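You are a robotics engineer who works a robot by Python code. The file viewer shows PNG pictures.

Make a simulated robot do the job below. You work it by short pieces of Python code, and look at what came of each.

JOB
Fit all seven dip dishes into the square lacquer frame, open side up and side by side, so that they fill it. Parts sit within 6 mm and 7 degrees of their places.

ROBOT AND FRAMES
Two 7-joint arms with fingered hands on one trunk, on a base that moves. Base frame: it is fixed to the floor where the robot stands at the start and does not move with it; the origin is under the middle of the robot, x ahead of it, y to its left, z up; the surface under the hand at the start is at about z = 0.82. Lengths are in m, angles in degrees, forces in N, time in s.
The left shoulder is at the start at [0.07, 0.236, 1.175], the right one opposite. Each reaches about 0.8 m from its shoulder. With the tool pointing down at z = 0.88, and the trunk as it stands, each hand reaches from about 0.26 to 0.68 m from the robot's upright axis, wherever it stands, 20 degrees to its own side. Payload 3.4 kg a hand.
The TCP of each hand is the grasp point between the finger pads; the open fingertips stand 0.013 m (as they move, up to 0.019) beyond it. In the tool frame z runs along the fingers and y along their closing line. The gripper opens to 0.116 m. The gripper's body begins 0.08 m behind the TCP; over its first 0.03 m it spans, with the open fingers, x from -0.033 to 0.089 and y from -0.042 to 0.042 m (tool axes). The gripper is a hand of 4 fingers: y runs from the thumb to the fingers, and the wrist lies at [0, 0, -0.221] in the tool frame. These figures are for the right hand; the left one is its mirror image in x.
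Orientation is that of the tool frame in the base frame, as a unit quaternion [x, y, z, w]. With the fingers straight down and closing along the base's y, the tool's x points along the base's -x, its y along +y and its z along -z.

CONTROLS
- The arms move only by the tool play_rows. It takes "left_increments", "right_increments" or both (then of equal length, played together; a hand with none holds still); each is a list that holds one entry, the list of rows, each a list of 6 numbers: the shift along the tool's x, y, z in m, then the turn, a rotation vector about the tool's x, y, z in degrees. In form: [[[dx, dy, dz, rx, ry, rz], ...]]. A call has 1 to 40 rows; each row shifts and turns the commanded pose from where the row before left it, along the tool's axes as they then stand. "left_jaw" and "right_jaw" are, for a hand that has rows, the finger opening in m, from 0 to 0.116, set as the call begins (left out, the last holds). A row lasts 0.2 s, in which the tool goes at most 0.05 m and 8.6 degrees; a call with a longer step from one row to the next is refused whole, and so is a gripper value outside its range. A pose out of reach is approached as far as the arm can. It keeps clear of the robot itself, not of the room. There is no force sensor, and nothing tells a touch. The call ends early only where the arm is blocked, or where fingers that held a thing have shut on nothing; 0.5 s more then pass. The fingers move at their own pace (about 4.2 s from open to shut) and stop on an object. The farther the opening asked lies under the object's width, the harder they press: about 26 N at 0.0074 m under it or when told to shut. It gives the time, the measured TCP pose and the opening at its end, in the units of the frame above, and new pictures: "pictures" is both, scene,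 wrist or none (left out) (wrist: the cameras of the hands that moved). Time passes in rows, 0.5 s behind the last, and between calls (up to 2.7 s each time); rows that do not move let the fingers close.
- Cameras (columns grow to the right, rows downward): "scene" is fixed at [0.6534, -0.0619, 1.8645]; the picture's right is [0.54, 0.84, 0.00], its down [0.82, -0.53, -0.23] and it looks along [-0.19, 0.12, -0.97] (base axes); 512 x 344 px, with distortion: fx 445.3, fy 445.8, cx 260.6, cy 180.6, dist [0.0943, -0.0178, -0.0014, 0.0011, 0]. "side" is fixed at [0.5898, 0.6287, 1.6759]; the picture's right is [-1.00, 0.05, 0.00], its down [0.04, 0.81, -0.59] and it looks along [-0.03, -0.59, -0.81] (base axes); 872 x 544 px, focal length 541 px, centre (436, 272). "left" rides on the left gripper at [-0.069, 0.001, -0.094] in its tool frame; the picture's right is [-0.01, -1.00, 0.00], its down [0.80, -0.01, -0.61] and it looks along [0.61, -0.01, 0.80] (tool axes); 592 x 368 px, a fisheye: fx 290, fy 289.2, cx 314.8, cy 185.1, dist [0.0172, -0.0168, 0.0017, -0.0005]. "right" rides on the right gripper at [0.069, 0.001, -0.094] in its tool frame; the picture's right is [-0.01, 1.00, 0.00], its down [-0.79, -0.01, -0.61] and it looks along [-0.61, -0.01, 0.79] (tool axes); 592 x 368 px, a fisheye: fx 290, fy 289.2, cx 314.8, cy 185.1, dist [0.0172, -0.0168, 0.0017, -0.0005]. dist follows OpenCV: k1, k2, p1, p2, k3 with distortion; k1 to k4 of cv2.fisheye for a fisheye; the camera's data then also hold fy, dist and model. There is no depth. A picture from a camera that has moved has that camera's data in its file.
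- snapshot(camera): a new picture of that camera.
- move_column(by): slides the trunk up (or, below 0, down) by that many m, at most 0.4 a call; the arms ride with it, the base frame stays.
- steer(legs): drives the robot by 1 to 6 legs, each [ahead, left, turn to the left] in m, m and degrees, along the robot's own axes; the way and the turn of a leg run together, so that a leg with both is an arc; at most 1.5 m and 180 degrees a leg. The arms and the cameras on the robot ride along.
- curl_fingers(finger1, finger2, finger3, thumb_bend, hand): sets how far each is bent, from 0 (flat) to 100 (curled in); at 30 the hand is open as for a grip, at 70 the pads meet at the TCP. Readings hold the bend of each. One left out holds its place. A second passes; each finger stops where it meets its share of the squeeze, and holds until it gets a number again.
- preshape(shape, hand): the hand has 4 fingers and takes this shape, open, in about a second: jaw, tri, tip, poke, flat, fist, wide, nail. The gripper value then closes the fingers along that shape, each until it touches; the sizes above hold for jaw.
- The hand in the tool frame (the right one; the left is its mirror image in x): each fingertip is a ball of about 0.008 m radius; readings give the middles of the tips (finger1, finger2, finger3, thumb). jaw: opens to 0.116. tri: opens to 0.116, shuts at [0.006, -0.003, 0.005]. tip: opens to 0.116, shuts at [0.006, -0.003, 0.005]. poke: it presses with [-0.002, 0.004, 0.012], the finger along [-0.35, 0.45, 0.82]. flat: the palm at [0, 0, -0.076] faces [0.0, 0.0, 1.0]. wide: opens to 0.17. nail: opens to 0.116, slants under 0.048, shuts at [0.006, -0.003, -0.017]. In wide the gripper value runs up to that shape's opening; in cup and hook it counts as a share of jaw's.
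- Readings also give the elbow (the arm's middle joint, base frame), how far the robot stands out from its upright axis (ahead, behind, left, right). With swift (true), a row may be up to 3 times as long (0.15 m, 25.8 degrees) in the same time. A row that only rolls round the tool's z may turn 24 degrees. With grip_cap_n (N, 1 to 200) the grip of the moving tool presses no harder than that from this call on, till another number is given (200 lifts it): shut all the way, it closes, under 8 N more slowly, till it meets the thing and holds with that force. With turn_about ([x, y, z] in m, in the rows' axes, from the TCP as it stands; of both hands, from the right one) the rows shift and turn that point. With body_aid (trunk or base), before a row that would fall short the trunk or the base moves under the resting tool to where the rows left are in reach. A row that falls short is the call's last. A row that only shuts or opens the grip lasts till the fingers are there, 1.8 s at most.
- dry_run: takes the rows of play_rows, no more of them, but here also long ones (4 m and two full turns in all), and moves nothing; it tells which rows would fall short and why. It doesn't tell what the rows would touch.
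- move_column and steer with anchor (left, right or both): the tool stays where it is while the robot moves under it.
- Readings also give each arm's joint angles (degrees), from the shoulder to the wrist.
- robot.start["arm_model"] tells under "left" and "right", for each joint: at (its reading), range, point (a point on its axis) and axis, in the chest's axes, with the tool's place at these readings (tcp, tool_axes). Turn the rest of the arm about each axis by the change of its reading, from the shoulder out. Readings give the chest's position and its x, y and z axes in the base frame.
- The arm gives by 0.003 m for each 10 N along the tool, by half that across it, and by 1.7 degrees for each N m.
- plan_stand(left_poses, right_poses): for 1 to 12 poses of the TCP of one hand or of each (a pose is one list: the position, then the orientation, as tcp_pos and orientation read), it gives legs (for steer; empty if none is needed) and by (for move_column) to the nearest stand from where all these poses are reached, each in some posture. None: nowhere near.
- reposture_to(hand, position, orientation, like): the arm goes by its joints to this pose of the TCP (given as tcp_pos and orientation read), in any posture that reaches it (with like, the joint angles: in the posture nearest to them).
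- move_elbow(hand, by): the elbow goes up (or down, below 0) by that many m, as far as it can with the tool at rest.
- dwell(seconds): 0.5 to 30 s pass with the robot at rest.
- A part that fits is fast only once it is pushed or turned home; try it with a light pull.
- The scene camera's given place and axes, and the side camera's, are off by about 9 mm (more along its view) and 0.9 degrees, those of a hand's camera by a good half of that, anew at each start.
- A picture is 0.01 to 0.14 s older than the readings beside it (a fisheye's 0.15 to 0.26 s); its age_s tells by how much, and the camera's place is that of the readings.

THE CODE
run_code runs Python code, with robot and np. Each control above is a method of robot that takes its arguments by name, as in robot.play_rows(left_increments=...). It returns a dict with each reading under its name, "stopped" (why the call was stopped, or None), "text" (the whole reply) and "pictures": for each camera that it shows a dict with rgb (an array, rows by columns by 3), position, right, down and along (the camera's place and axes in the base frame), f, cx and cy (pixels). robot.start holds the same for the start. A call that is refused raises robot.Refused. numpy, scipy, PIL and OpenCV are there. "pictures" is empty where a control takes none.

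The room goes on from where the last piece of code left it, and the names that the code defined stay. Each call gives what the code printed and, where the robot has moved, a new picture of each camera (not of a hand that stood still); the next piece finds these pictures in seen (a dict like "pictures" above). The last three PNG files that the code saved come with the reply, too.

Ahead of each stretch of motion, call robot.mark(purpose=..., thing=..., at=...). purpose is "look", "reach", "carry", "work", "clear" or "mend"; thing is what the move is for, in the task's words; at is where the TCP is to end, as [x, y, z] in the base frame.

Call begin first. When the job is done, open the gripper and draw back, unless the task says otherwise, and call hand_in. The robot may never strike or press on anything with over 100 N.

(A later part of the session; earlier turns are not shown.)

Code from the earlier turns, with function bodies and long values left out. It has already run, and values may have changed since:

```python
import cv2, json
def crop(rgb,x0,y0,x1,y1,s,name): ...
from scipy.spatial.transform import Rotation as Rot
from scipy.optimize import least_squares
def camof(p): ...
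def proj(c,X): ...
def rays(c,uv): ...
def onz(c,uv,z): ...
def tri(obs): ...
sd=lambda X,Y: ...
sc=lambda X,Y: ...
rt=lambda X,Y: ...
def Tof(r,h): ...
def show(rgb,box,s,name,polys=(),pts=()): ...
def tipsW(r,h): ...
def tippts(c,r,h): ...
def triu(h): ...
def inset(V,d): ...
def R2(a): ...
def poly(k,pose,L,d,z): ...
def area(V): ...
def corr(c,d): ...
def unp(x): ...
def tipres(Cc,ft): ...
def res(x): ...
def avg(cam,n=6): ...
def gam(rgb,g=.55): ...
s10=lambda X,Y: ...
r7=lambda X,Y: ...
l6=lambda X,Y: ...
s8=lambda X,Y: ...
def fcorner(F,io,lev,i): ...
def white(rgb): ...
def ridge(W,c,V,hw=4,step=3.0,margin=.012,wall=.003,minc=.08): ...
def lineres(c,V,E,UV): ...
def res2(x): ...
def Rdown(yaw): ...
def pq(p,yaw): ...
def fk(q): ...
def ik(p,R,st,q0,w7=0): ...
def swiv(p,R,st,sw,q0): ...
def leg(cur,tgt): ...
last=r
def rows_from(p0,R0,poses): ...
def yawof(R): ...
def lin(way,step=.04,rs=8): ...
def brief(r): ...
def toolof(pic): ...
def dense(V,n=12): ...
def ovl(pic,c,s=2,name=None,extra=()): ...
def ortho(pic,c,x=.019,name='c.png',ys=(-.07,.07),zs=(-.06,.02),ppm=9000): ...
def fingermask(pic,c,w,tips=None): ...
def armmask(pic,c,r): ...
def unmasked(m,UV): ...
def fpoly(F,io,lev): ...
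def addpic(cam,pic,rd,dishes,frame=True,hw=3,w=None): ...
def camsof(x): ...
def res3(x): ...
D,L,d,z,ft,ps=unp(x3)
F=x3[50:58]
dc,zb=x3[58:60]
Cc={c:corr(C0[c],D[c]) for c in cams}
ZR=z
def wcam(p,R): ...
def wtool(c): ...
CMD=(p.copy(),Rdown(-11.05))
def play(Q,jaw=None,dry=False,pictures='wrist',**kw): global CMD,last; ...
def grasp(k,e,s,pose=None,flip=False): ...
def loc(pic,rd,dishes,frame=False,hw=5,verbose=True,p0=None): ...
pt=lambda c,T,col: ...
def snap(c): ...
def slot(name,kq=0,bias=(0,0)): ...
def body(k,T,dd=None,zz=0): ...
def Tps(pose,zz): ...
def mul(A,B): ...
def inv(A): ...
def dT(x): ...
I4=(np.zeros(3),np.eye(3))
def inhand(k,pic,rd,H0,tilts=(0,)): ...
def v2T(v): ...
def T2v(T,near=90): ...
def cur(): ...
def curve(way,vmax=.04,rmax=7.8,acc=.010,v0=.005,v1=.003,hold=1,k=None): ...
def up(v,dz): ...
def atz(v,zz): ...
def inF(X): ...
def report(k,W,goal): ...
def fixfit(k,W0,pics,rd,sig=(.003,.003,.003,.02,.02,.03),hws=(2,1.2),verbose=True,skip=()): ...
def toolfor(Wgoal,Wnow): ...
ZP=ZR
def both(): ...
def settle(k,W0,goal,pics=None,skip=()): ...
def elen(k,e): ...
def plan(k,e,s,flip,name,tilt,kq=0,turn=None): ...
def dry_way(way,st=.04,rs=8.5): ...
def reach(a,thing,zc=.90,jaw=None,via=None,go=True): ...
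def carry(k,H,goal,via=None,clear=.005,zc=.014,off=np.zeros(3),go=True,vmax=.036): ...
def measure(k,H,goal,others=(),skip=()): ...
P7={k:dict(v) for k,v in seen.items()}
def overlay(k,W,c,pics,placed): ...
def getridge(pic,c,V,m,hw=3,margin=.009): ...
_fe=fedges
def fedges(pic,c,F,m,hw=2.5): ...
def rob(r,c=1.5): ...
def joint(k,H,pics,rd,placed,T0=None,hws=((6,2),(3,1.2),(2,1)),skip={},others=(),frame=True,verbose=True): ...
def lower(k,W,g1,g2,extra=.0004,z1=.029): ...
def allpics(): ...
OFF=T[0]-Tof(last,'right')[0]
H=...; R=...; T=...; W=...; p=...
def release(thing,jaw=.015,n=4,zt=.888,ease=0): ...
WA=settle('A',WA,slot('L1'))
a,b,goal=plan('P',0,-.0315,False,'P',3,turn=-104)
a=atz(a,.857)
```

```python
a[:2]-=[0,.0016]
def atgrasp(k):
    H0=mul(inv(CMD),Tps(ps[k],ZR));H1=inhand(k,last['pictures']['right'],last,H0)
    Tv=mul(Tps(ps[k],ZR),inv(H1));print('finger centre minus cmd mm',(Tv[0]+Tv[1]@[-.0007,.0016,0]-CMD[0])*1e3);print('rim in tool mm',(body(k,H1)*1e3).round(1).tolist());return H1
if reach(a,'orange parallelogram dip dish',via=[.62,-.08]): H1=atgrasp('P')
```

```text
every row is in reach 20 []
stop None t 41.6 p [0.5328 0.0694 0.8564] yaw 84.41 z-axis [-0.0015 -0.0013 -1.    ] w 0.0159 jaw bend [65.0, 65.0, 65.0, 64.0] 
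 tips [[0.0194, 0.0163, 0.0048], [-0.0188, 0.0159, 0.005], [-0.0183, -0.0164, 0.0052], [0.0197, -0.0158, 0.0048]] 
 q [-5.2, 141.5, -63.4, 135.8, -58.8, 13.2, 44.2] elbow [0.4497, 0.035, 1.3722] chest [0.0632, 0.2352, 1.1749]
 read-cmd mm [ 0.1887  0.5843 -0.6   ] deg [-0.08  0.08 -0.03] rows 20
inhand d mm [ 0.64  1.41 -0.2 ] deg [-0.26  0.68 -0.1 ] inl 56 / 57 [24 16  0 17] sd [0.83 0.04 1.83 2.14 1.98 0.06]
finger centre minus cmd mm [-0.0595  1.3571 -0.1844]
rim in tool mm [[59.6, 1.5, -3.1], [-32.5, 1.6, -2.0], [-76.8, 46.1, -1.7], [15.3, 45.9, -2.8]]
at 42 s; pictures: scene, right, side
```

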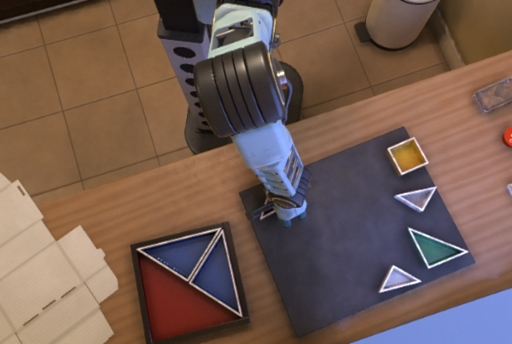

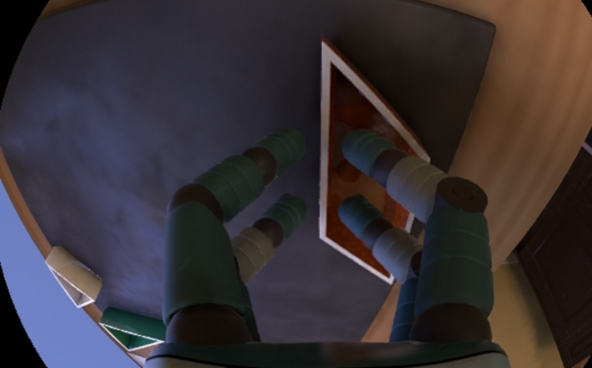

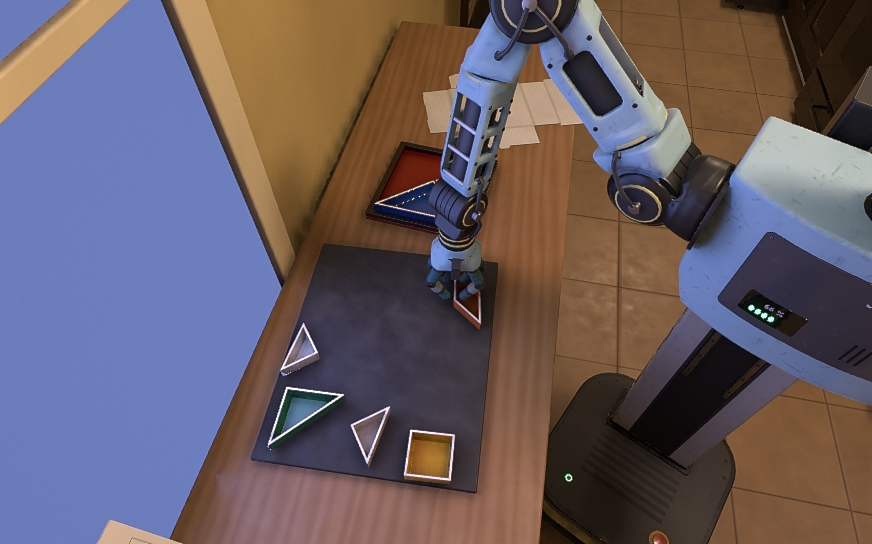

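```python
def fingermask(pic,c,w,tips=None):
    p,R=I4;c=wcam(p,R);m=np.zeros(pic['rgb'].shape[:2],np.uint8)
    for (sx,sy),t in zip(((1,1),(-1,1),(-1,-1),(1,-1)),tips):
        t=np.array(t,float);kn=np.array([sx*.019,sy*.03,-.09]);pi=np.array([(sx*.019+t[0])/2,sy*np.interp(sy*t[1],[-.02,.008,.016,.031,.066],[.034,.039,.043,.050,.063]),-.038])
        for a,b,ra,rb in((kn,pi,.012,.012),(pi,t,.012,.0075)):
            for s in np.linspace(0,1,16):
                X=a+(b-a)*s+[-.0007,.0018,-.001];uv=proj(c,X)[0];cv2.circle(m,(int(uv[0]),int(uv[1])),int((ra+(rb-ra)*s)*c['fx']/np.linalg.norm(X-c['t'])+3),1,-1)
    m[338:]=1;yy,xx=np.indices(m.shape);m[np.hypot(xx-c['cx'],yy-c['cy'])>318]=1
    return m>0
def grip_lift(k,H1,thing,b,lean,dz=.038):
    play([CMD],jaw=0.0);H0=inhand(k,last['pictures']['right'],last,H1)
    robot.mark(purpose='carry',thing=thing,at=[float(v) for v in b[:3]])
    c0=cur();c1=up(c0,.015);c1[4]=lean;c2=up(c1,dz-.015)
    play(curve([c0,c1,c2],vmax=.016,rmax=4,acc=.005,v0=.003,v1=.006,hold=0))
    H=inhand(k,last['pictures']['right'],last,H0,(0,-lean,-2*lean,-4*lean))
    W=mul(CMD,H);print('wrist',Rot.from_matrix(W[1]).as_euler('ZYX',degrees=True),W[0])
    W=fixfit(k,W,both(),last,sig=(.003,.003,.003,.05,.05,.03));print('fixed',Rot.from_matrix(W[1]).as_euler('ZYX',degrees=True),W[0])
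    return H0,H
H0,H=grip_lift('P',H1,'orange parallelogram dip dish',b,-2)
```

```text
stop None t 43.7 p [0.5356 0.068  0.8582] yaw 84.41 z-axis [-0.0042  0.0016 -1.    ] w 0.0012 jaw bend [71.0, 70.0, 71.0, 73.0] 
 tips [[0.0193, 0.0067, 0.0039], [-0.0195, 0.0079, 0.0043], [-0.0192, -0.0057, 0.0032], [0.0189, -0.0061, 0.0027]] 
 q [-4.6, 141.2, -63.8, 135.4, -58.7, 13.7, 43.7] elbow [0.4502, 0.0335, 1.3702] chest [0.063, 0.2353, 1.175]
 read-cmd mm [ 2.9887 -0.8157  1.2   ] deg [ 0.09  0.24 -0.03] rows 1
inhand d mm [-0.19  0.32 -0.56] deg [ 1.61 -0.35 -0.19] inl 53 / 53 [15 12  2 24] sd [0.16 0.05 0.42 0.3  0.43 0.04]
stop None t 45.2 p [0.5336 0.0688 0.8942] yaw 84.32 z-axis [-0.0352  0.0032 -0.9994] w 0.0012 jaw bend [71.0, 70.0, 71.0, 73.0] 
 tips [[0.0193, 0.0067, 0.0039], [-0.0195, 0.0079, 0.0043], [-0.0192, -0.0057, 0.0032], [0.0189, -0.0061, 0.0027]] 
 q [7.3, 145.8, -66.1, 136.5, -52.9, 25.9, 36.6] elbow [0.4103, 0.0096, 1.386] chest [0.0632, 0.235, 1.1749]
 read-cmd mm [ 0.9887 -0.0157 -0.8   ] deg [-0.02  0.03 -0.12] rows 5
inhand d mm [ 0.06  0.12 -0.24] deg [2.04 0.33 0.14] inl 51 / 52 [16 11  1 24] sd [0.16 0.04 0.42 0.35 0.44 0.04]
wrist [84.5732  0.6676 -1.395 ] [0.5093 0.0798 0.8975]
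fixfit P {'side': [2, 11, 10]} inl 23 sd [0.32 1.8  2.48 2.01 2.   0.32]
fixed [84.7161  0.891  -1.3163] [0.5116 0.0804 0.8972]
at 45 s; pictures: scene, right, side
```

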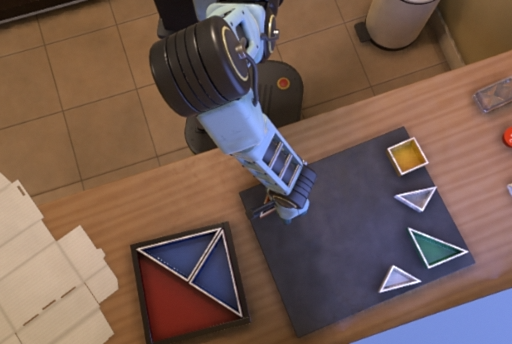

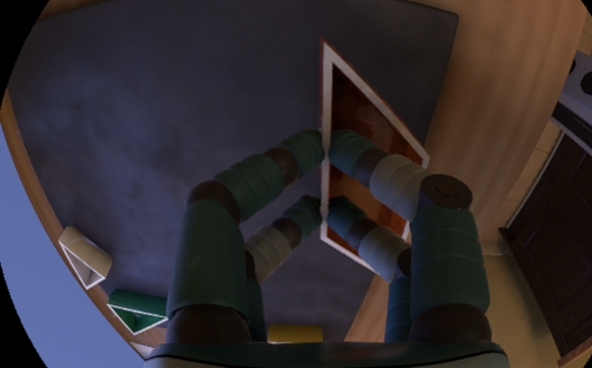

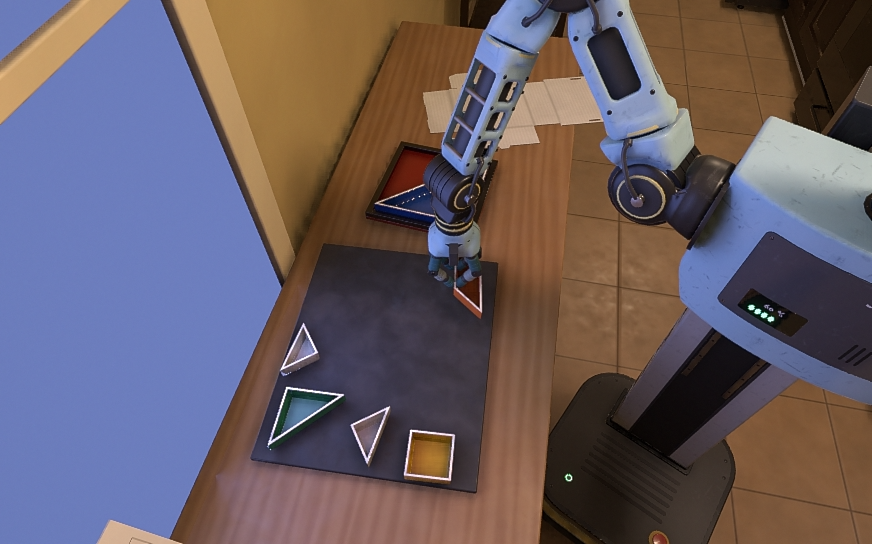

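```python
def offpred(yaw,w=(.0005,.0012)): return np.r_[w,0]+Rdown(yaw)@[.00075,-.0015,0]
def biased(g,bx,by): g=g.copy();g[:2]+=R2(F[2])@[bx,by];return g
def hovermeasure(k,H,goal,placed,off,skip={},hws=((5,1.6),(3,1.2),(2,1))):
    pics=allpics();H=inhand(k,pics['right'],last,H,(0,-2,2))
    T,Hj,W=joint(k,H,pics,last,placed,T0=(CMD[0]+off,CMD[1]),skip=skip,hws=hws);report(k,W,goal);print('vision-cmd',(T[0]-CMD[0])*1e3)
    overlay(k,W,wcam(*T),pics,placed);return T,Hj,W
ok=False
for via in([.60,-.12],[.64,-.13],[.68,-.15]):
    if carry('P',H,biased(goal,.001,.0005),via=via,off=offpred(-20)): ok=True;break
if ok: T,H,W=hovermeasure('P',H,goal,'AB',offpred(-20))
```

```text
every row is in reach [  0.4936  -0.282    0.8882 -20.0231  -3.3965  -0.6646] [0.01, 0.01, 0.011, 0.012, 0.012, 0.013, 0.014, 0.014, 0.015, 0.015, 0.015, 0.015, 0.015, 0.014, 0.012, 0.011, 0.008, 0.005, 0.005, 0.005]
stop None t 49.3 p [ 0.4932 -0.2831  0.8864] yaw -19.92 z-axis [ 0.0333  0.051  -0.9981] w 0.0017 jaw bend [71.0, 70.0, 71.0, 73.0] 
 tips [[0.0193, 0.0067, 0.0039], [-0.0194, 0.0086, 0.0048], [-0.0192, -0.0057, 0.0032], [0.0189, -0.0061, 0.0027]] 
 q [38.8, 136.0, -127.1, 80.9, -9.7, 46.1, 50.3] elbow [0.3595, -0.096, 1.3054] chest [0.0627, 0.2341, 1.1741]
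 read-cmd mm [-0.401  -1.1142 -1.7763] deg [-0.04 -0.13  0.08] rows 20
inhand d mm [-0.11  0.31 -0.08] deg [ 2.06 -0.07 -0.3 ] inl 47 / 50 [15 10  1 24] sd [0.17 0.05 0.45 0.39 0.47 0.05]
joint tool-read mm [0.03 0.24 1.49] deg [ 0.26 -0.16  0.4 ] sd [0.08 0.07 0.19]
   {'held': {0: (15, -0.0), 1: (10, 0.1), 2: (1, 0.9), 3: (24, -0.0)}, 'A': {0: (14, 0.5), 1: (20, 0.0), 2: (22, 0.4)}, 'B': {0: (22, 0.1), 1: (23, -0.2), 2: (23, -0.3)}, 'ot': {0: (6, 0.4), 2: (12, 1.0), 3: (10, 1.0)}, 'scene': {0: (1, 0.3), 1: (9, 0.2), 2: (14, -0.7), 3: (3, 0.1)}, 'side': {0: (2, 0.2), 1: (8, -0.6), 2: (14, 0.1), 3: (8, 0.6)}}
P off goal (frame axes) mm [ 1.7   0.32 30.58] deg [-2.15 -0.21  0.61] 
 bottom corners [[-94.0, -99.9, 30.3], [1.8, -98.8, 31.8], [48.3, -51.3, 30.9], [-47.5, -52.4, 29.4]]
vision-cmd [-0.3759 -0.8735 -0.2872]
at 49 s; pictures: scene, right, side, a.png, b.png
```

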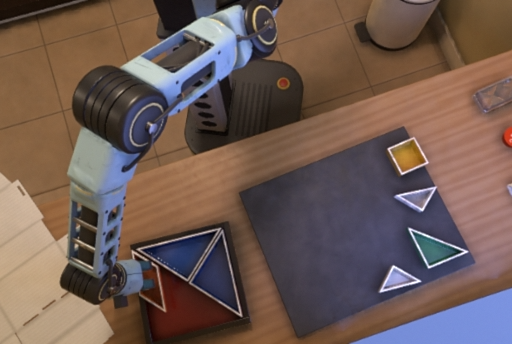

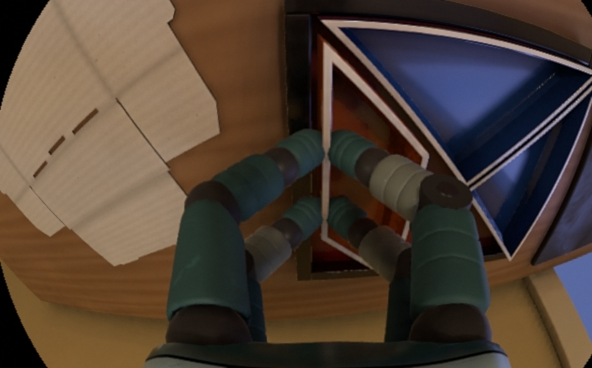

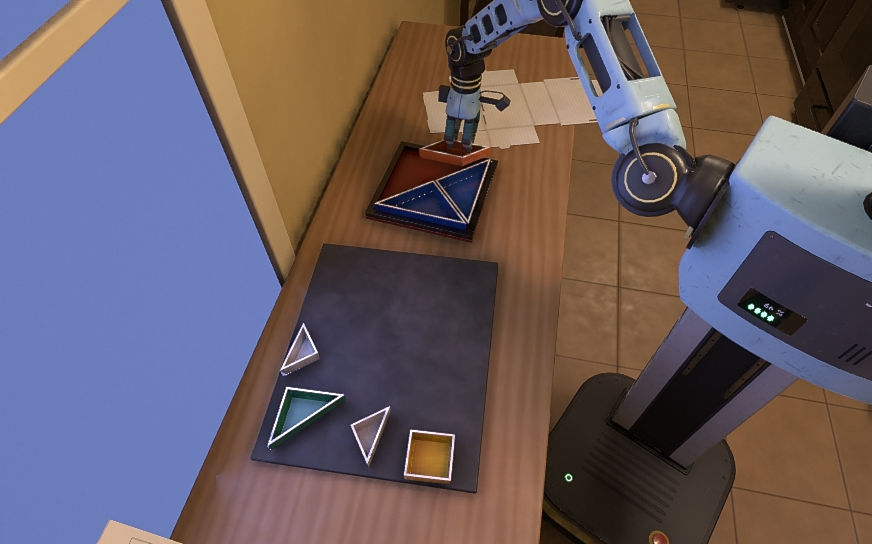

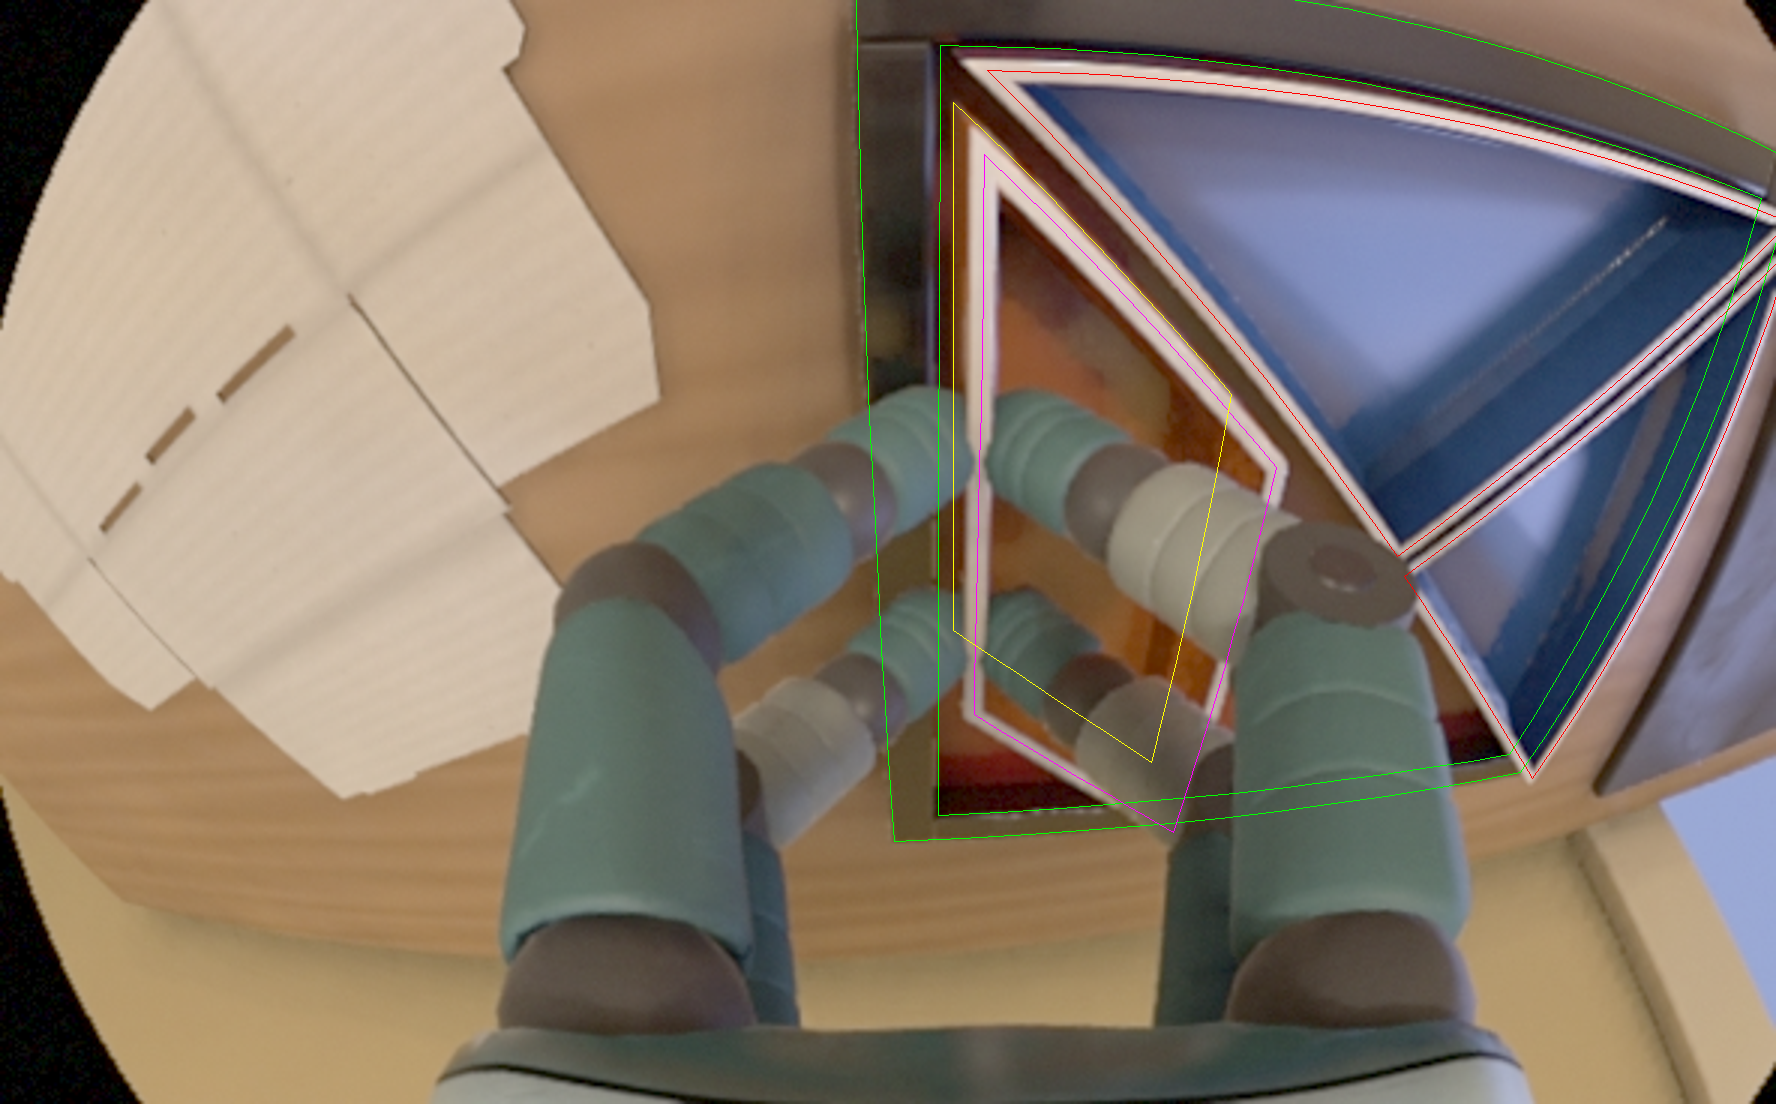

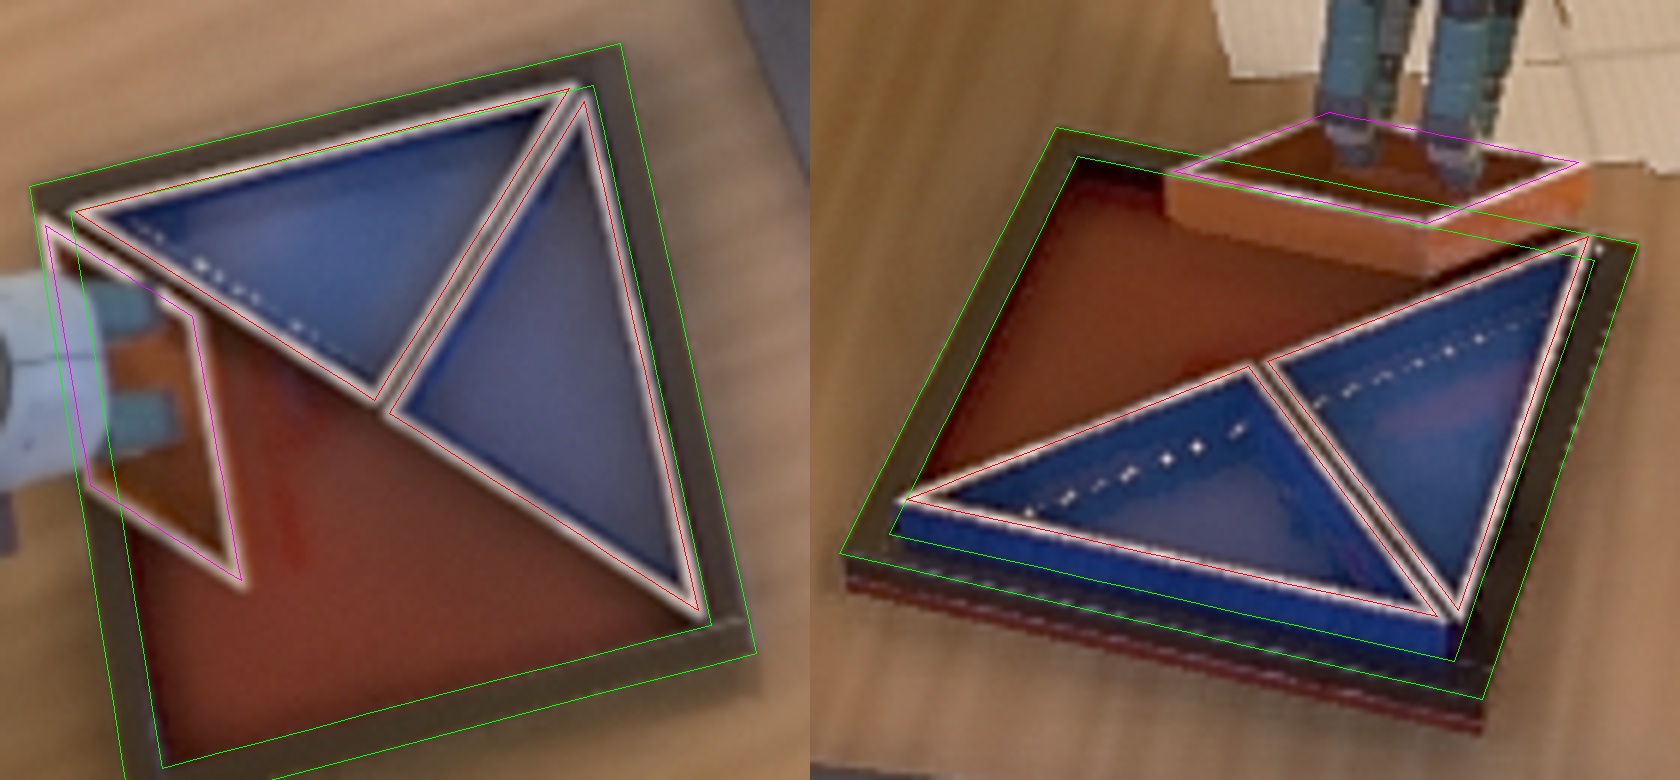

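```python
OFF=T[0]-CMD[0]
def downcheck(k,H,goal,placed,skip={}):
    pics=allpics();H=inhand(k,pics['right'],last,H,(0,-2,2))
    T,Hj,W=joint(k,H,pics,last,placed,T0=(CMD[0]+OFF,CMD[1]),skip=skip,hws=((3,1.3),(2,1)));report(k,W,goal);print('vision-cmd',(T[0]-CMD[0])*1e3);return T,Hj,W
if lower('P',W,biased(goal,.001,.0003),biased(goal,0,0),extra=0.0002): T,H,W=downcheck('P',H,goal,'AB')
```

```text
every row is in reach 9
stop None t 51.2 p [ 0.4942 -0.2823  0.8556] yaw -20.90 z-axis [ 0.0285  0.0882 -0.9957] w 0.0017 jaw bend [71.0, 70.0, 71.0, 73.0] 
 tips [[0.0193, 0.0067, 0.0039], [-0.0194, 0.0086, 0.0048], [-0.0192, -0.0057, 0.0032], [0.0189, -0.0061, 0.0027]] 
 q [44.7, 131.8, -132.0, 76.3, -8.4, 46.8, 49.7] elbow [0.3688, -0.1059, 1.2782] chest [0.0625, 0.2341, 1.1741]
 read-cmd mm [ 2.5191 -0.8372 -1.1274] deg [-0.02  0.01 -0.21] rows 9
inhand d mm [ 0.27 -0.03 -0.82] deg [-0.11  0.89  0.01] inl 48 / 50 [15 10  1 24] sd [0.15 0.05 0.43 0.37 0.44 0.05]
joint tool-read mm [-1.66 -0.23  0.66] deg [ 0.26 -0.1  -0.09] sd [0.07 0.05 0.22]
   {'held': {0: (15, 0.2), 1: (10, 0.1), 2: (1, -0.2), 3: (24, -0.1)}, 'A': {0: (22, -0.2), 1: (15, -0.0), 2: (2, 1.3)}, 'B': {0: (1, -0.6), 1: (18, -0.4), 2: (17, -0.3)}, 'ot': {0: (8, 0.6), 2: (10, 0.9), 3: (12, 0.2)}, 'it': {3: (8, 2.3)}, 'scene': {0: (2, -0.4), 1: (9, -0.4), 2: (14, 0.4), 3: (3, -0.0)}, 'side': {0: (3, -0.2), 1: (8, 0.0), 2: (13, -0.2), 3: (3, -0.1)}}
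P off goal (frame axes) mm [ 1.35  0.15 -0.05] deg [ 0.23  0.37 -0.41] 
 bottom corners [[-95.4, -97.8, 0.4], [0.4, -98.5, -0.3], [47.7, -51.8, -0.5], [-48.1, -51.1, 0.2]]
vision-cmd [ 0.8599 -1.0681 -0.4707]
at 51 s; pictures: scene, right, side
```

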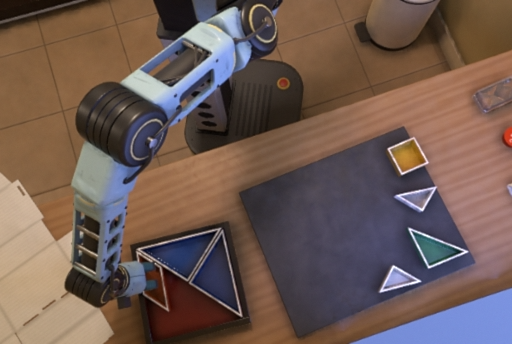

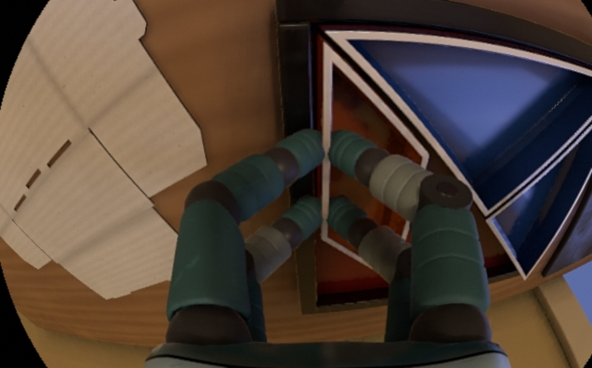

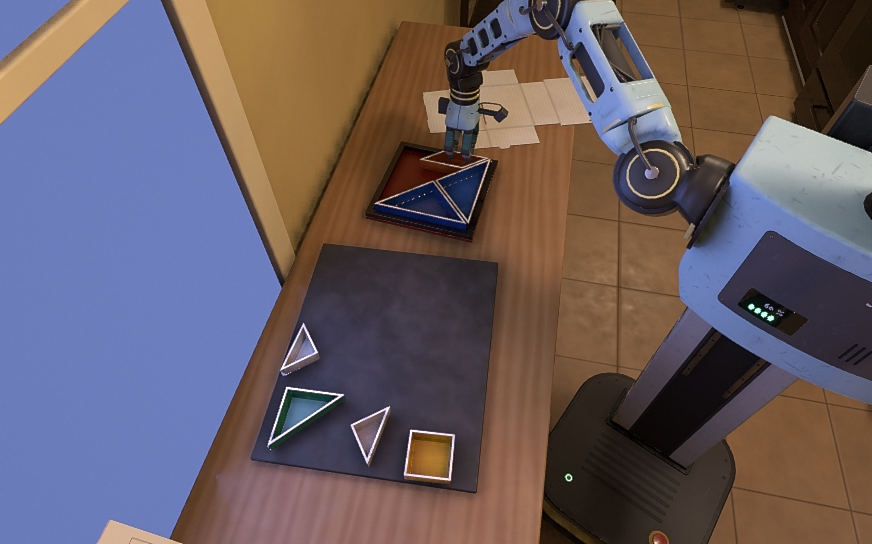

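```python
release('orange parallelogram dip dish',zt=.895)
WP_=settle('P',W,goal);GOAL={'A':slot('L1'),'B':slot('L2'),'P':goal.copy()}
a,b,goal=plan('T',2,-.019,False,'S2',2)
robot.mark(purpose='reach',thing='small white triangular dip dish',at=[float(v) for v in a[:3]])
last=robot.preshape(shape='tip',hand='right');brief(last)
```

```text
stop None t 53.8 p [ 0.4945 -0.2813  0.8945] yaw -20.76 z-axis [ 0.019   0.0595 -0.998 ] w 0.0153 jaw bend [64.0, 65.0, 65.0, 65.0] 
 tips [[0.0186, 0.0151, 0.0049], [-0.0194, 0.016, 0.0048], [-0.0193, -0.0167, 0.0056], [0.0197, -0.0164, 0.0052]] 
 q [38.2, 136.5, -125.9, 80.4, -10.8, 48.2, 52.4] elbow [0.3618, -0.0975, 1.3052] chest [0.0627, 0.2342, 1.1739]
 read-cmd mm [ 2.8191  0.1628 -0.5   ] deg [-0.15  0.05 -0.08] rows 7
fixfit P {'scene': [0, 9, 14, 2], 'side': [10, 8, 12, 2]} inl 57 sd [0.18 0.13 0.18 0.41 0.24 0.18]
P off goal (frame axes) mm [ 1.15 -0.26  0.07] deg [ 0.24 -0.1   0.4 ] 
 bottom corners [[-95.1, -99.2, -0.1], [0.7, -98.5, -0.0], [47.4, -51.2, 0.2], [-48.4, -51.8, 0.2]]
P off goal (frame axes) mm [ 1.13 -0.29  0.02] deg [ 0.   -0.    0.37] 
 bottom corners [[-95.1, -99.3, 0.0], [0.7, -98.7, 0.0], [47.4, -51.3, 0.0], [-48.4, -52.0, 0.0]]
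stop None t 54.7 p [ 0.4945 -0.2813  0.8945] yaw -20.87 z-axis [ 0.0194  0.0615 -0.9979] w 0.1139 tip bend [31.0, 31.0, 31.0, 31.0] 
 tips [[0.0182, 0.0641, 0.005], [-0.0195, 0.0637, 0.0047], [-0.0186, -0.0645, 0.0053], [0.0184, -0.065, 0.0042]] 
 q [38.3, 136.5, -125.9, 80.3, -10.8, 48.3, 52.4] elbow [0.3618, -0.0975, 1.3052] chest [0.0626, 0.2342, 1.1739]
at 55 s; pictures: scene, right, side
```

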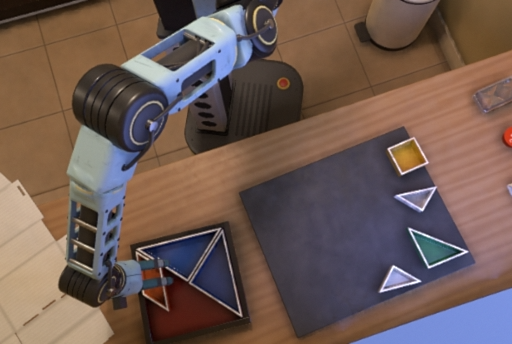

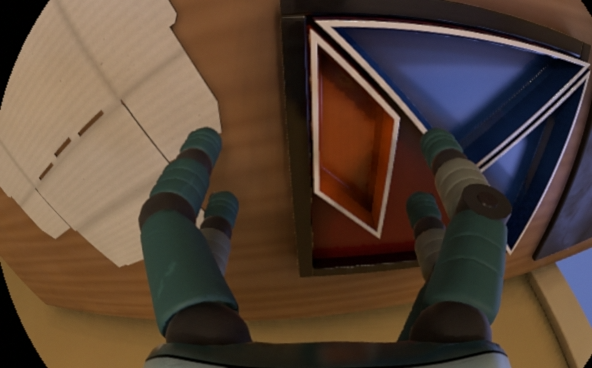

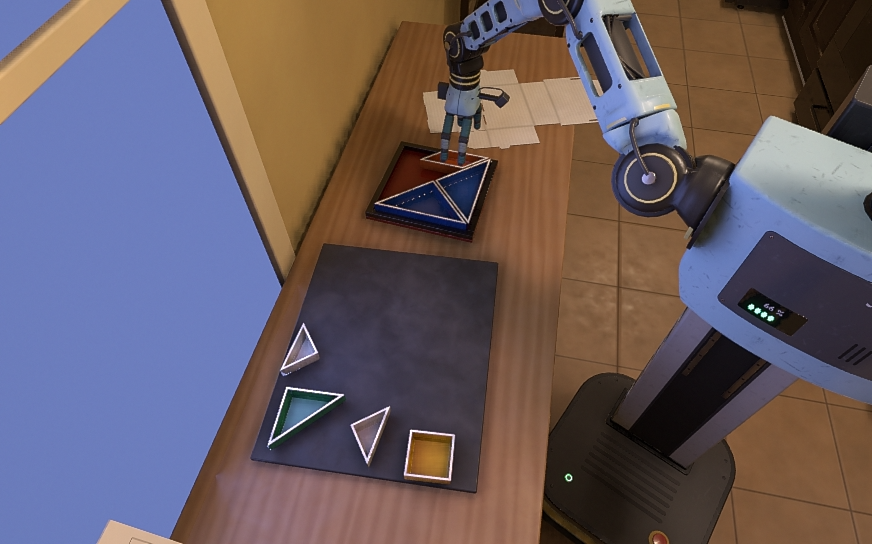

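```python
a0=a.copy();a[:3]-=Rdown(a[3])@[.006,-.003,0];a[:2]-=[-.001,.002]
c0=cur();Q=curve([c0,np.r_[.64,-.08,.91,(c0[3]+a[3])/2,0,0],atz(a,.905),atz(a,.885)],vmax=.045,v0=.01,hold=1)
t=play(Q,dry=True);print(t,len(Q))
if t=='every row is in reach': play(Q,jaw=.014)
```

```text
every row is in reach 19
stop None t 58.9 p [0.7006 0.318  0.8864] yaw 23.77 z-axis [ 0.0012 -0.0059 -1.    ] w 0.0138 tip bend [65.0, 65.0, 65.0, 66.0] 
 tips [[0.0191, 0.0149, 0.005], [-0.0188, 0.015, 0.0033], [-0.0187, -0.015, 0.0048], [0.0192, -0.0152, 0.0043]] 
 q [-45.9, 134.0, 7.3, 88.7, -50.2, 50.4, 121.3] elbow [0.5364, 0.1307, 1.2915] chest [0.0634, 0.2357, 1.1743]
 read-cmd mm [2.7415 1.2169 1.4   ] deg [-0.34 -0.07 -0.06] rows 19
at 59 s; pictures: scene, right, side
```

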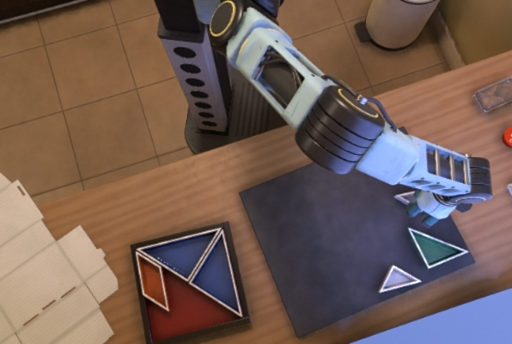

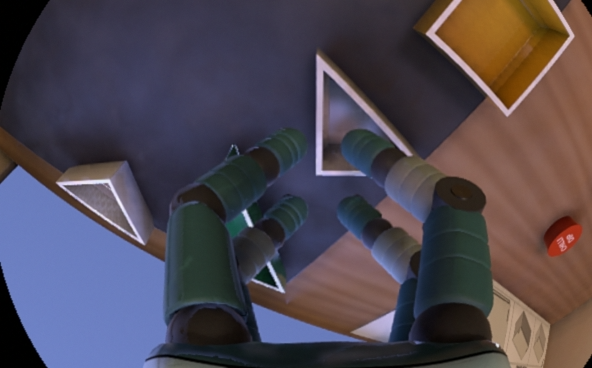

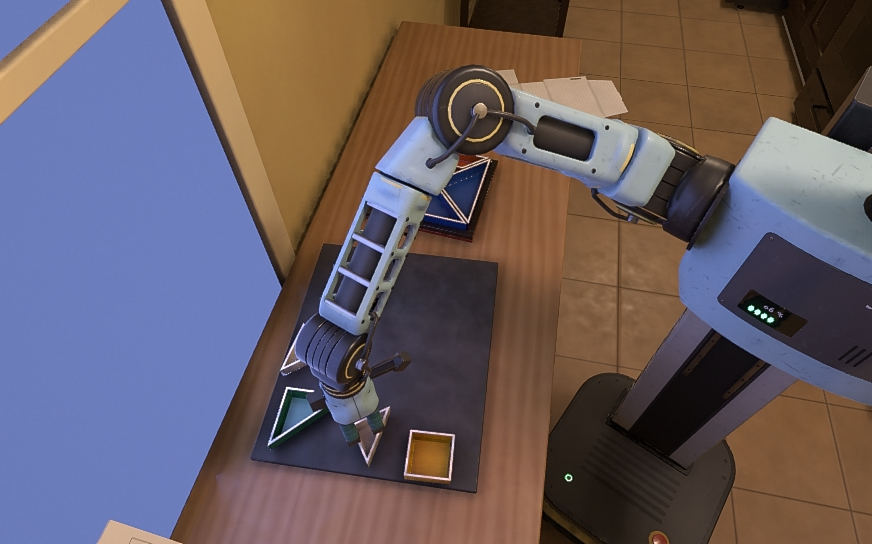

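```python
last=robot.curl_fingers(finger2=64,finger3=61,hand='right');brief(last)
pic=snap('right');c=loc(pic,last,['S','Q','T','G'],hw=7);Tv=wtool(c)
wq=Tv[0]+Tv[1]@[-.0007,.0016,0]-CMD[0];print('finger centre - cmd',wq*1e3,Rot.from_matrix(Tv[1]@CMD[1].T).as_rotvec(degrees=True))
a,b,goal=plan('T',2,-.018,False,'S2',2)
a[:3]-=Rdown(a[3])@[.019,0,0];b[:3]-=Rdown(b[3])@[.019,0,0];a[2]=.856
def fclear(Tt,tips,poses,own=None):
    """least gap (mm) of each finger to each dish's walls"""
    out=[]
    for (sx,sy),t in zip(((1,1),(-1,1),(-1,-1),(1,-1)),tips):
        t=np.array(t);pi=np.array([sx*.019,sy*np.interp(sy*t[1],[.008,.016,.031,.066],[.039,.043,.050,.063]),-.038]);s=np.linspace(0,.7,15)
        X=(t+s[:,None]*(pi-t))@Tt[1].T+Tt[0];rad=.008+.003*s;o={}
        for k,pp in poses.items():
            V=poly(k,pp,L,dc,ZR)
            for e in range(len(V)):
                Pq=np.linspace(V[e],V[(e+1)%len(V)],200);dh=np.linalg.norm(X[:,None,:2]-Pq[None,:,:2],axis=2).min(1)-.0013
                g=(np.hypot(np.maximum(dh,0),np.maximum(X[:,2]-ZR,0))-rad).min()
                if g<.009:o[k+str(e)]=round(float(g*1e3),1)
        out.append(o)
    return out
print('pick',fclear(v2T(a),last['right_fingertips'],ps))
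print('place',fclear(v2T(b),last['right_fingertips'],{**ps,'T':goal}))
print(dry_way([cur(),a,atz(a,.90),[.66,0,.9,70],atz(b,.90),b],.05,12))
```

```text
stop None t 59.8 p [0.7008 0.318  0.886 ] yaw 23.77 z-axis [ 0.0028 -0.0035 -1.    ] w 0.0148 fingers bend [65.0, 64.0, 61.0, 66.0] 
 tips [[0.0191, 0.0149, 0.005], [-0.0188, 0.0172, 0.005], [-0.0192, -0.0212, 0.005], [0.0192, -0.0152, 0.0043]] 
 q [-45.9, 133.9, 7.2, 88.7, -50.1, 50.3, 121.3] elbow [0.5364, 0.1307, 1.2915] chest [0.0635, 0.2358, 1.1743]
loc [0.6985 0.3172 0.886 ] yaw 23.75 [ 0.0011 -0.0039 -1.    ] n 189 med 0.17  minus read [-2.3208 -0.8378 -0.043 ]
finger centre - cmd [0.617  2.1255 0.9502] [-0.2234 -0.0637 -0.0747]
pick [{'T0': 8.2, 'T1': 4.6, 'T2': 5.6}, {}, {'G1': 8.9}, {'T2': 5.9}]
place [{'T0': 8.3, 'T1': 5.4, 'T2': 5.8}, {'B0': 6.8, 'B2': 4.1}, {'A0': 5.2, 'A2': 5.8}, {'T2': 5.7}]
(15, 'every row is in reach')
at 60 s; pictures: scene, side
```

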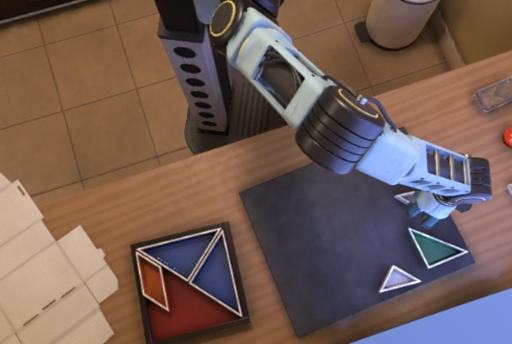

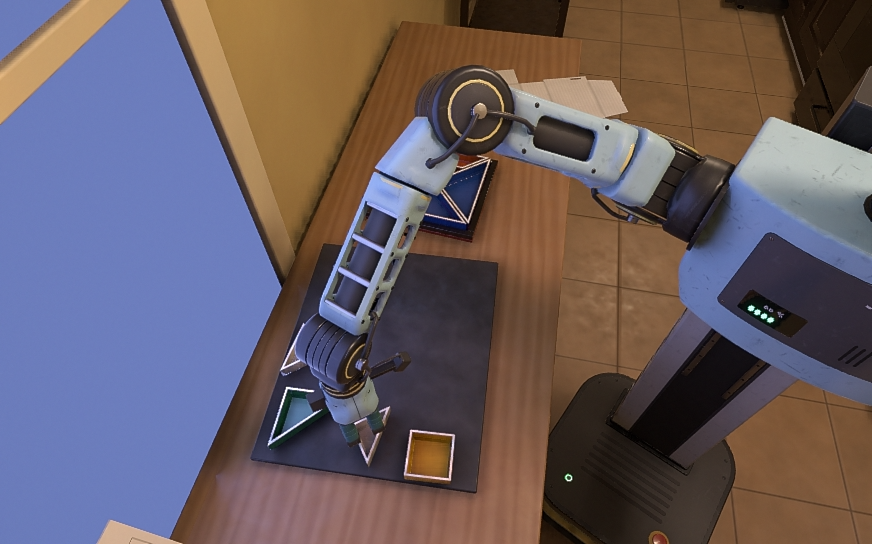

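```python
a[2]=.8555;ac=a.copy();ac[:3]-=wq
robot.mark(purpose='reach',thing='small white triangular dip dish',at=[float(v) for v in a[:3]])
play(curve([cur(),atz(ac,.882),atz(ac,.872),ac],vmax=.014,acc=.005,v0=.005,v1=.003,hold=1))
H1=atgrasp('T')
```

```text
stop None t 61.5 p [0.7118 0.319  0.8549] yaw 23.77 z-axis [ 0.0028 -0.0035 -1.    ] w 0.0148 fingers bend [65.0, 64.0, 61.0, 66.0] 
 tips [[0.0191, 0.0149, 0.005], [-0.0188, 0.0172, 0.005], [-0.0192, -0.0212, 0.005], [0.0192, -0.0152, 0.0043]] 
 q [-54.1, 134.5, 10.2, 83.0, -48.6, 48.0, 118.8] elbow [0.5466, 0.1423, 1.2658] chest [0.0635, 0.2358, 1.1743]
 read-cmd mm [ 1.5397 -0.5688  0.3502] deg [-0.2  -0.16 -0.06] rows 6
inhand d mm [0.92 0.66 0.37] deg [0.15 0.71 0.  ] inl 51 / 51 [ 9 18 24] sd [0.22 0.07 0.21 0.51 0.88 0.06]
finger centre minus cmd mm [1.1018 1.5136 0.3963]
rim in tool mm [[0.4, 2.4, -4.3], [0.4, 63.5, -4.1], [61.6, 2.4, -5.0]]
at 61 s; pictures: scene, right, side
```

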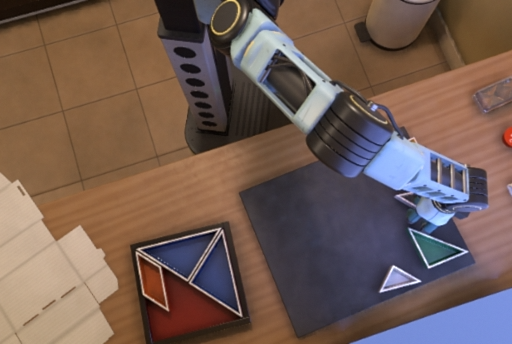

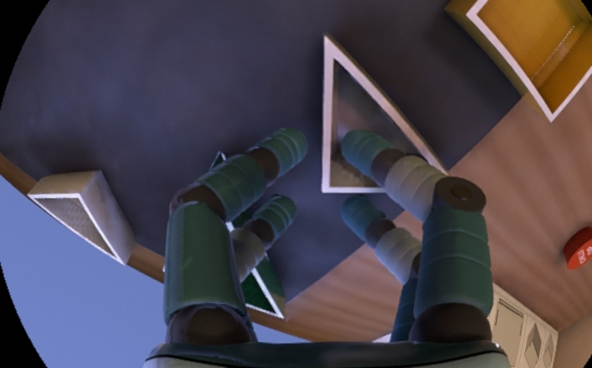

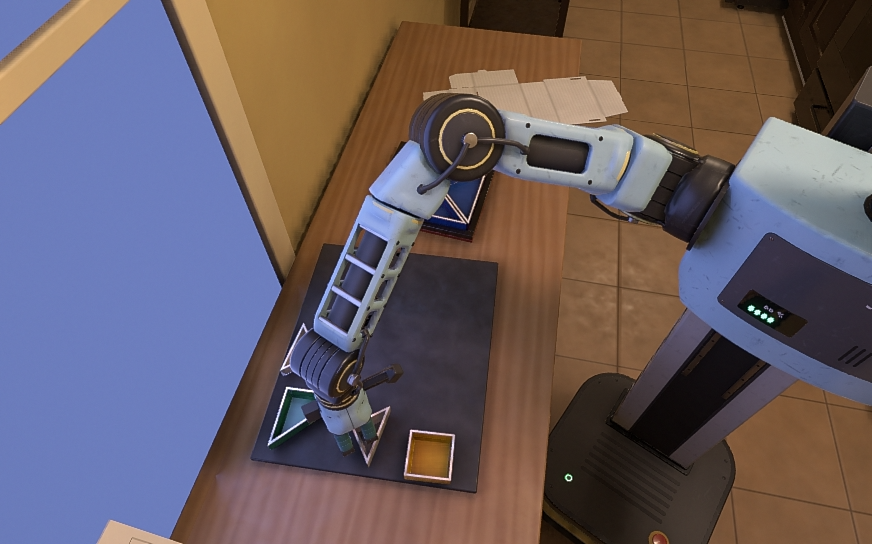

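```python
last=robot.curl_fingers(finger1=74,thumb_bend=74,hand='right');brief(last);print(last['text'][:200])
H0=inhand('T',snap('right'),last,H1,(0,-4,4));print((body('T',H0)*1e3).round(1))
```

```text
stop None t 62.6 p [0.7117 0.3188 0.8553] yaw 23.77 z-axis [ 0.0028 -0.0035 -1.    ] w 0.0 fingers bend [67.0, 64.0, 61.0, 72.0] 
 tips [[0.0188, 0.0131, 0.0045], [-0.0188, 0.0172, 0.005], [-0.0192, -0.0212, 0.005], [0.0175, -0.0021, 0.0031]] 
 q [-54.1, 134.4, 10.2, 83.0, -48.6, 48.1, 118.7] elbow [0.5462, 0.1408, 1.2656] chest [0.0634, 0.2356, 1.1743]
clock: 62.6
left_tcp_pos: [0.1727, 0.7431, 1.1392]
left_orientation: [-0.42, 0.908, 0.0, -0.001]
left_width: 0.1157
left_shape: jaw
left_bend: [30.0, 30.0, 30.0, 30.0]
left_fingertips: [[-0.0188, 0.06
inhand d mm [-0.39  2.24 -0.94] deg [ 1.36 -1.16 -0.08] inl 43 / 43 [ 7 19 17] sd [0.19 0.1  0.24 0.83 0.88 0.06]
[[ 0.1  4.7 -5.2]
 [ 0.2 65.9 -3.5]
 [61.3  4.6 -4.7]]
at 63 s; pictures: scene, right, side
```

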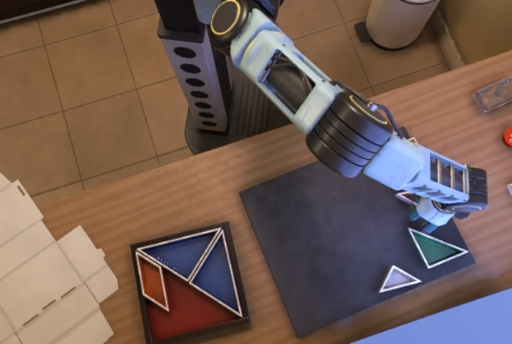

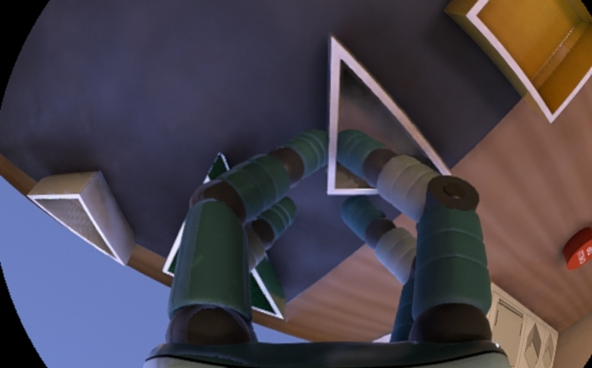

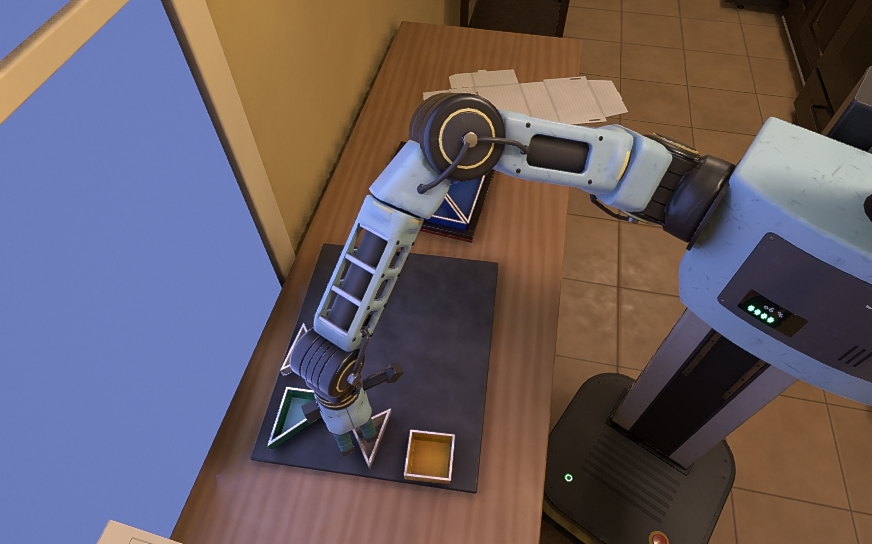

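```python
robot.mark(purpose='carry',thing='small white triangular dip dish',at=[float(v) for v in b[:3]])
c0=cur();c2=up(c0,.04);c2[4]=-2
play(curve([c0,c2],vmax=.014,acc=.004,v0=.003,v1=.006,hold=0))
H=inhand('T',last['pictures']['right'],last,H0,(0,4,8,14));print((body('T',H)*1e3).round(1))
W=mul(CMD,H);print('wrist',Rot.from_matrix(W[1]).as_euler('ZYX',degrees=True),W[0])
FC=(np.array([-.0007,.0016,0]),np.eye(3))
Tp=mul(mul(Tps(goal,ZP),inv(H)),FC);print(T2v(Tp));print('place',fclear(Tp,last['right_fingertips'],{**ps,'T':goal}))
```

```text
stop None t 64.1 p [0.7115 0.319  0.8953] yaw 23.79 z-axis [-0.0125  0.0301 -0.9995] w 0.0 fingers bend [63.0, 64.0, 61.0, 75.0] 
 tips [[0.0191, 0.0179, 0.0062], [-0.0188, 0.0172, 0.005], [-0.0192, -0.0212, 0.005], [0.0177, 0.0044, 0.0004]] 
 q [-46.4, 132.4, 8.7, 85.1, -47.8, 52.3, 117.3] elbow [0.5369, 0.1243, 1.2846] chest [0.0636, 0.2357, 1.1743]
 read-cmd mm [ 1.2397 -0.5688  0.7502] deg [-0.11 -0.09 -0.04] rows 5
inhand d mm [-0.1   9.11 -2.75] deg [27.73 -3.67 -3.51] inl 35 / 39 [ 3 23 13] sd [0.09 0.26 0.23 0.26 1.   0.08]
[[ 0.6 15.6 -5.1]
 [ 3.3 68.9 24.9]
 [61.5 10.8 -1.8]]
wrist [-110.8325  -16.5548   22.3365] [0.6769 0.3401 0.8895]
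[  0.5648  -0.1999   0.8479 111.3809 -29.0723   5.0973]
place [{'T0': 7.6, 'T2': 0.1}, {'A2': 3.2, 'B0': -3.9, 'B2': 4.5}, {'A0': 0.7}, {'T0': 8.7, 'T2': -4.3}]
at 64 s; pictures: scene, right, side
```

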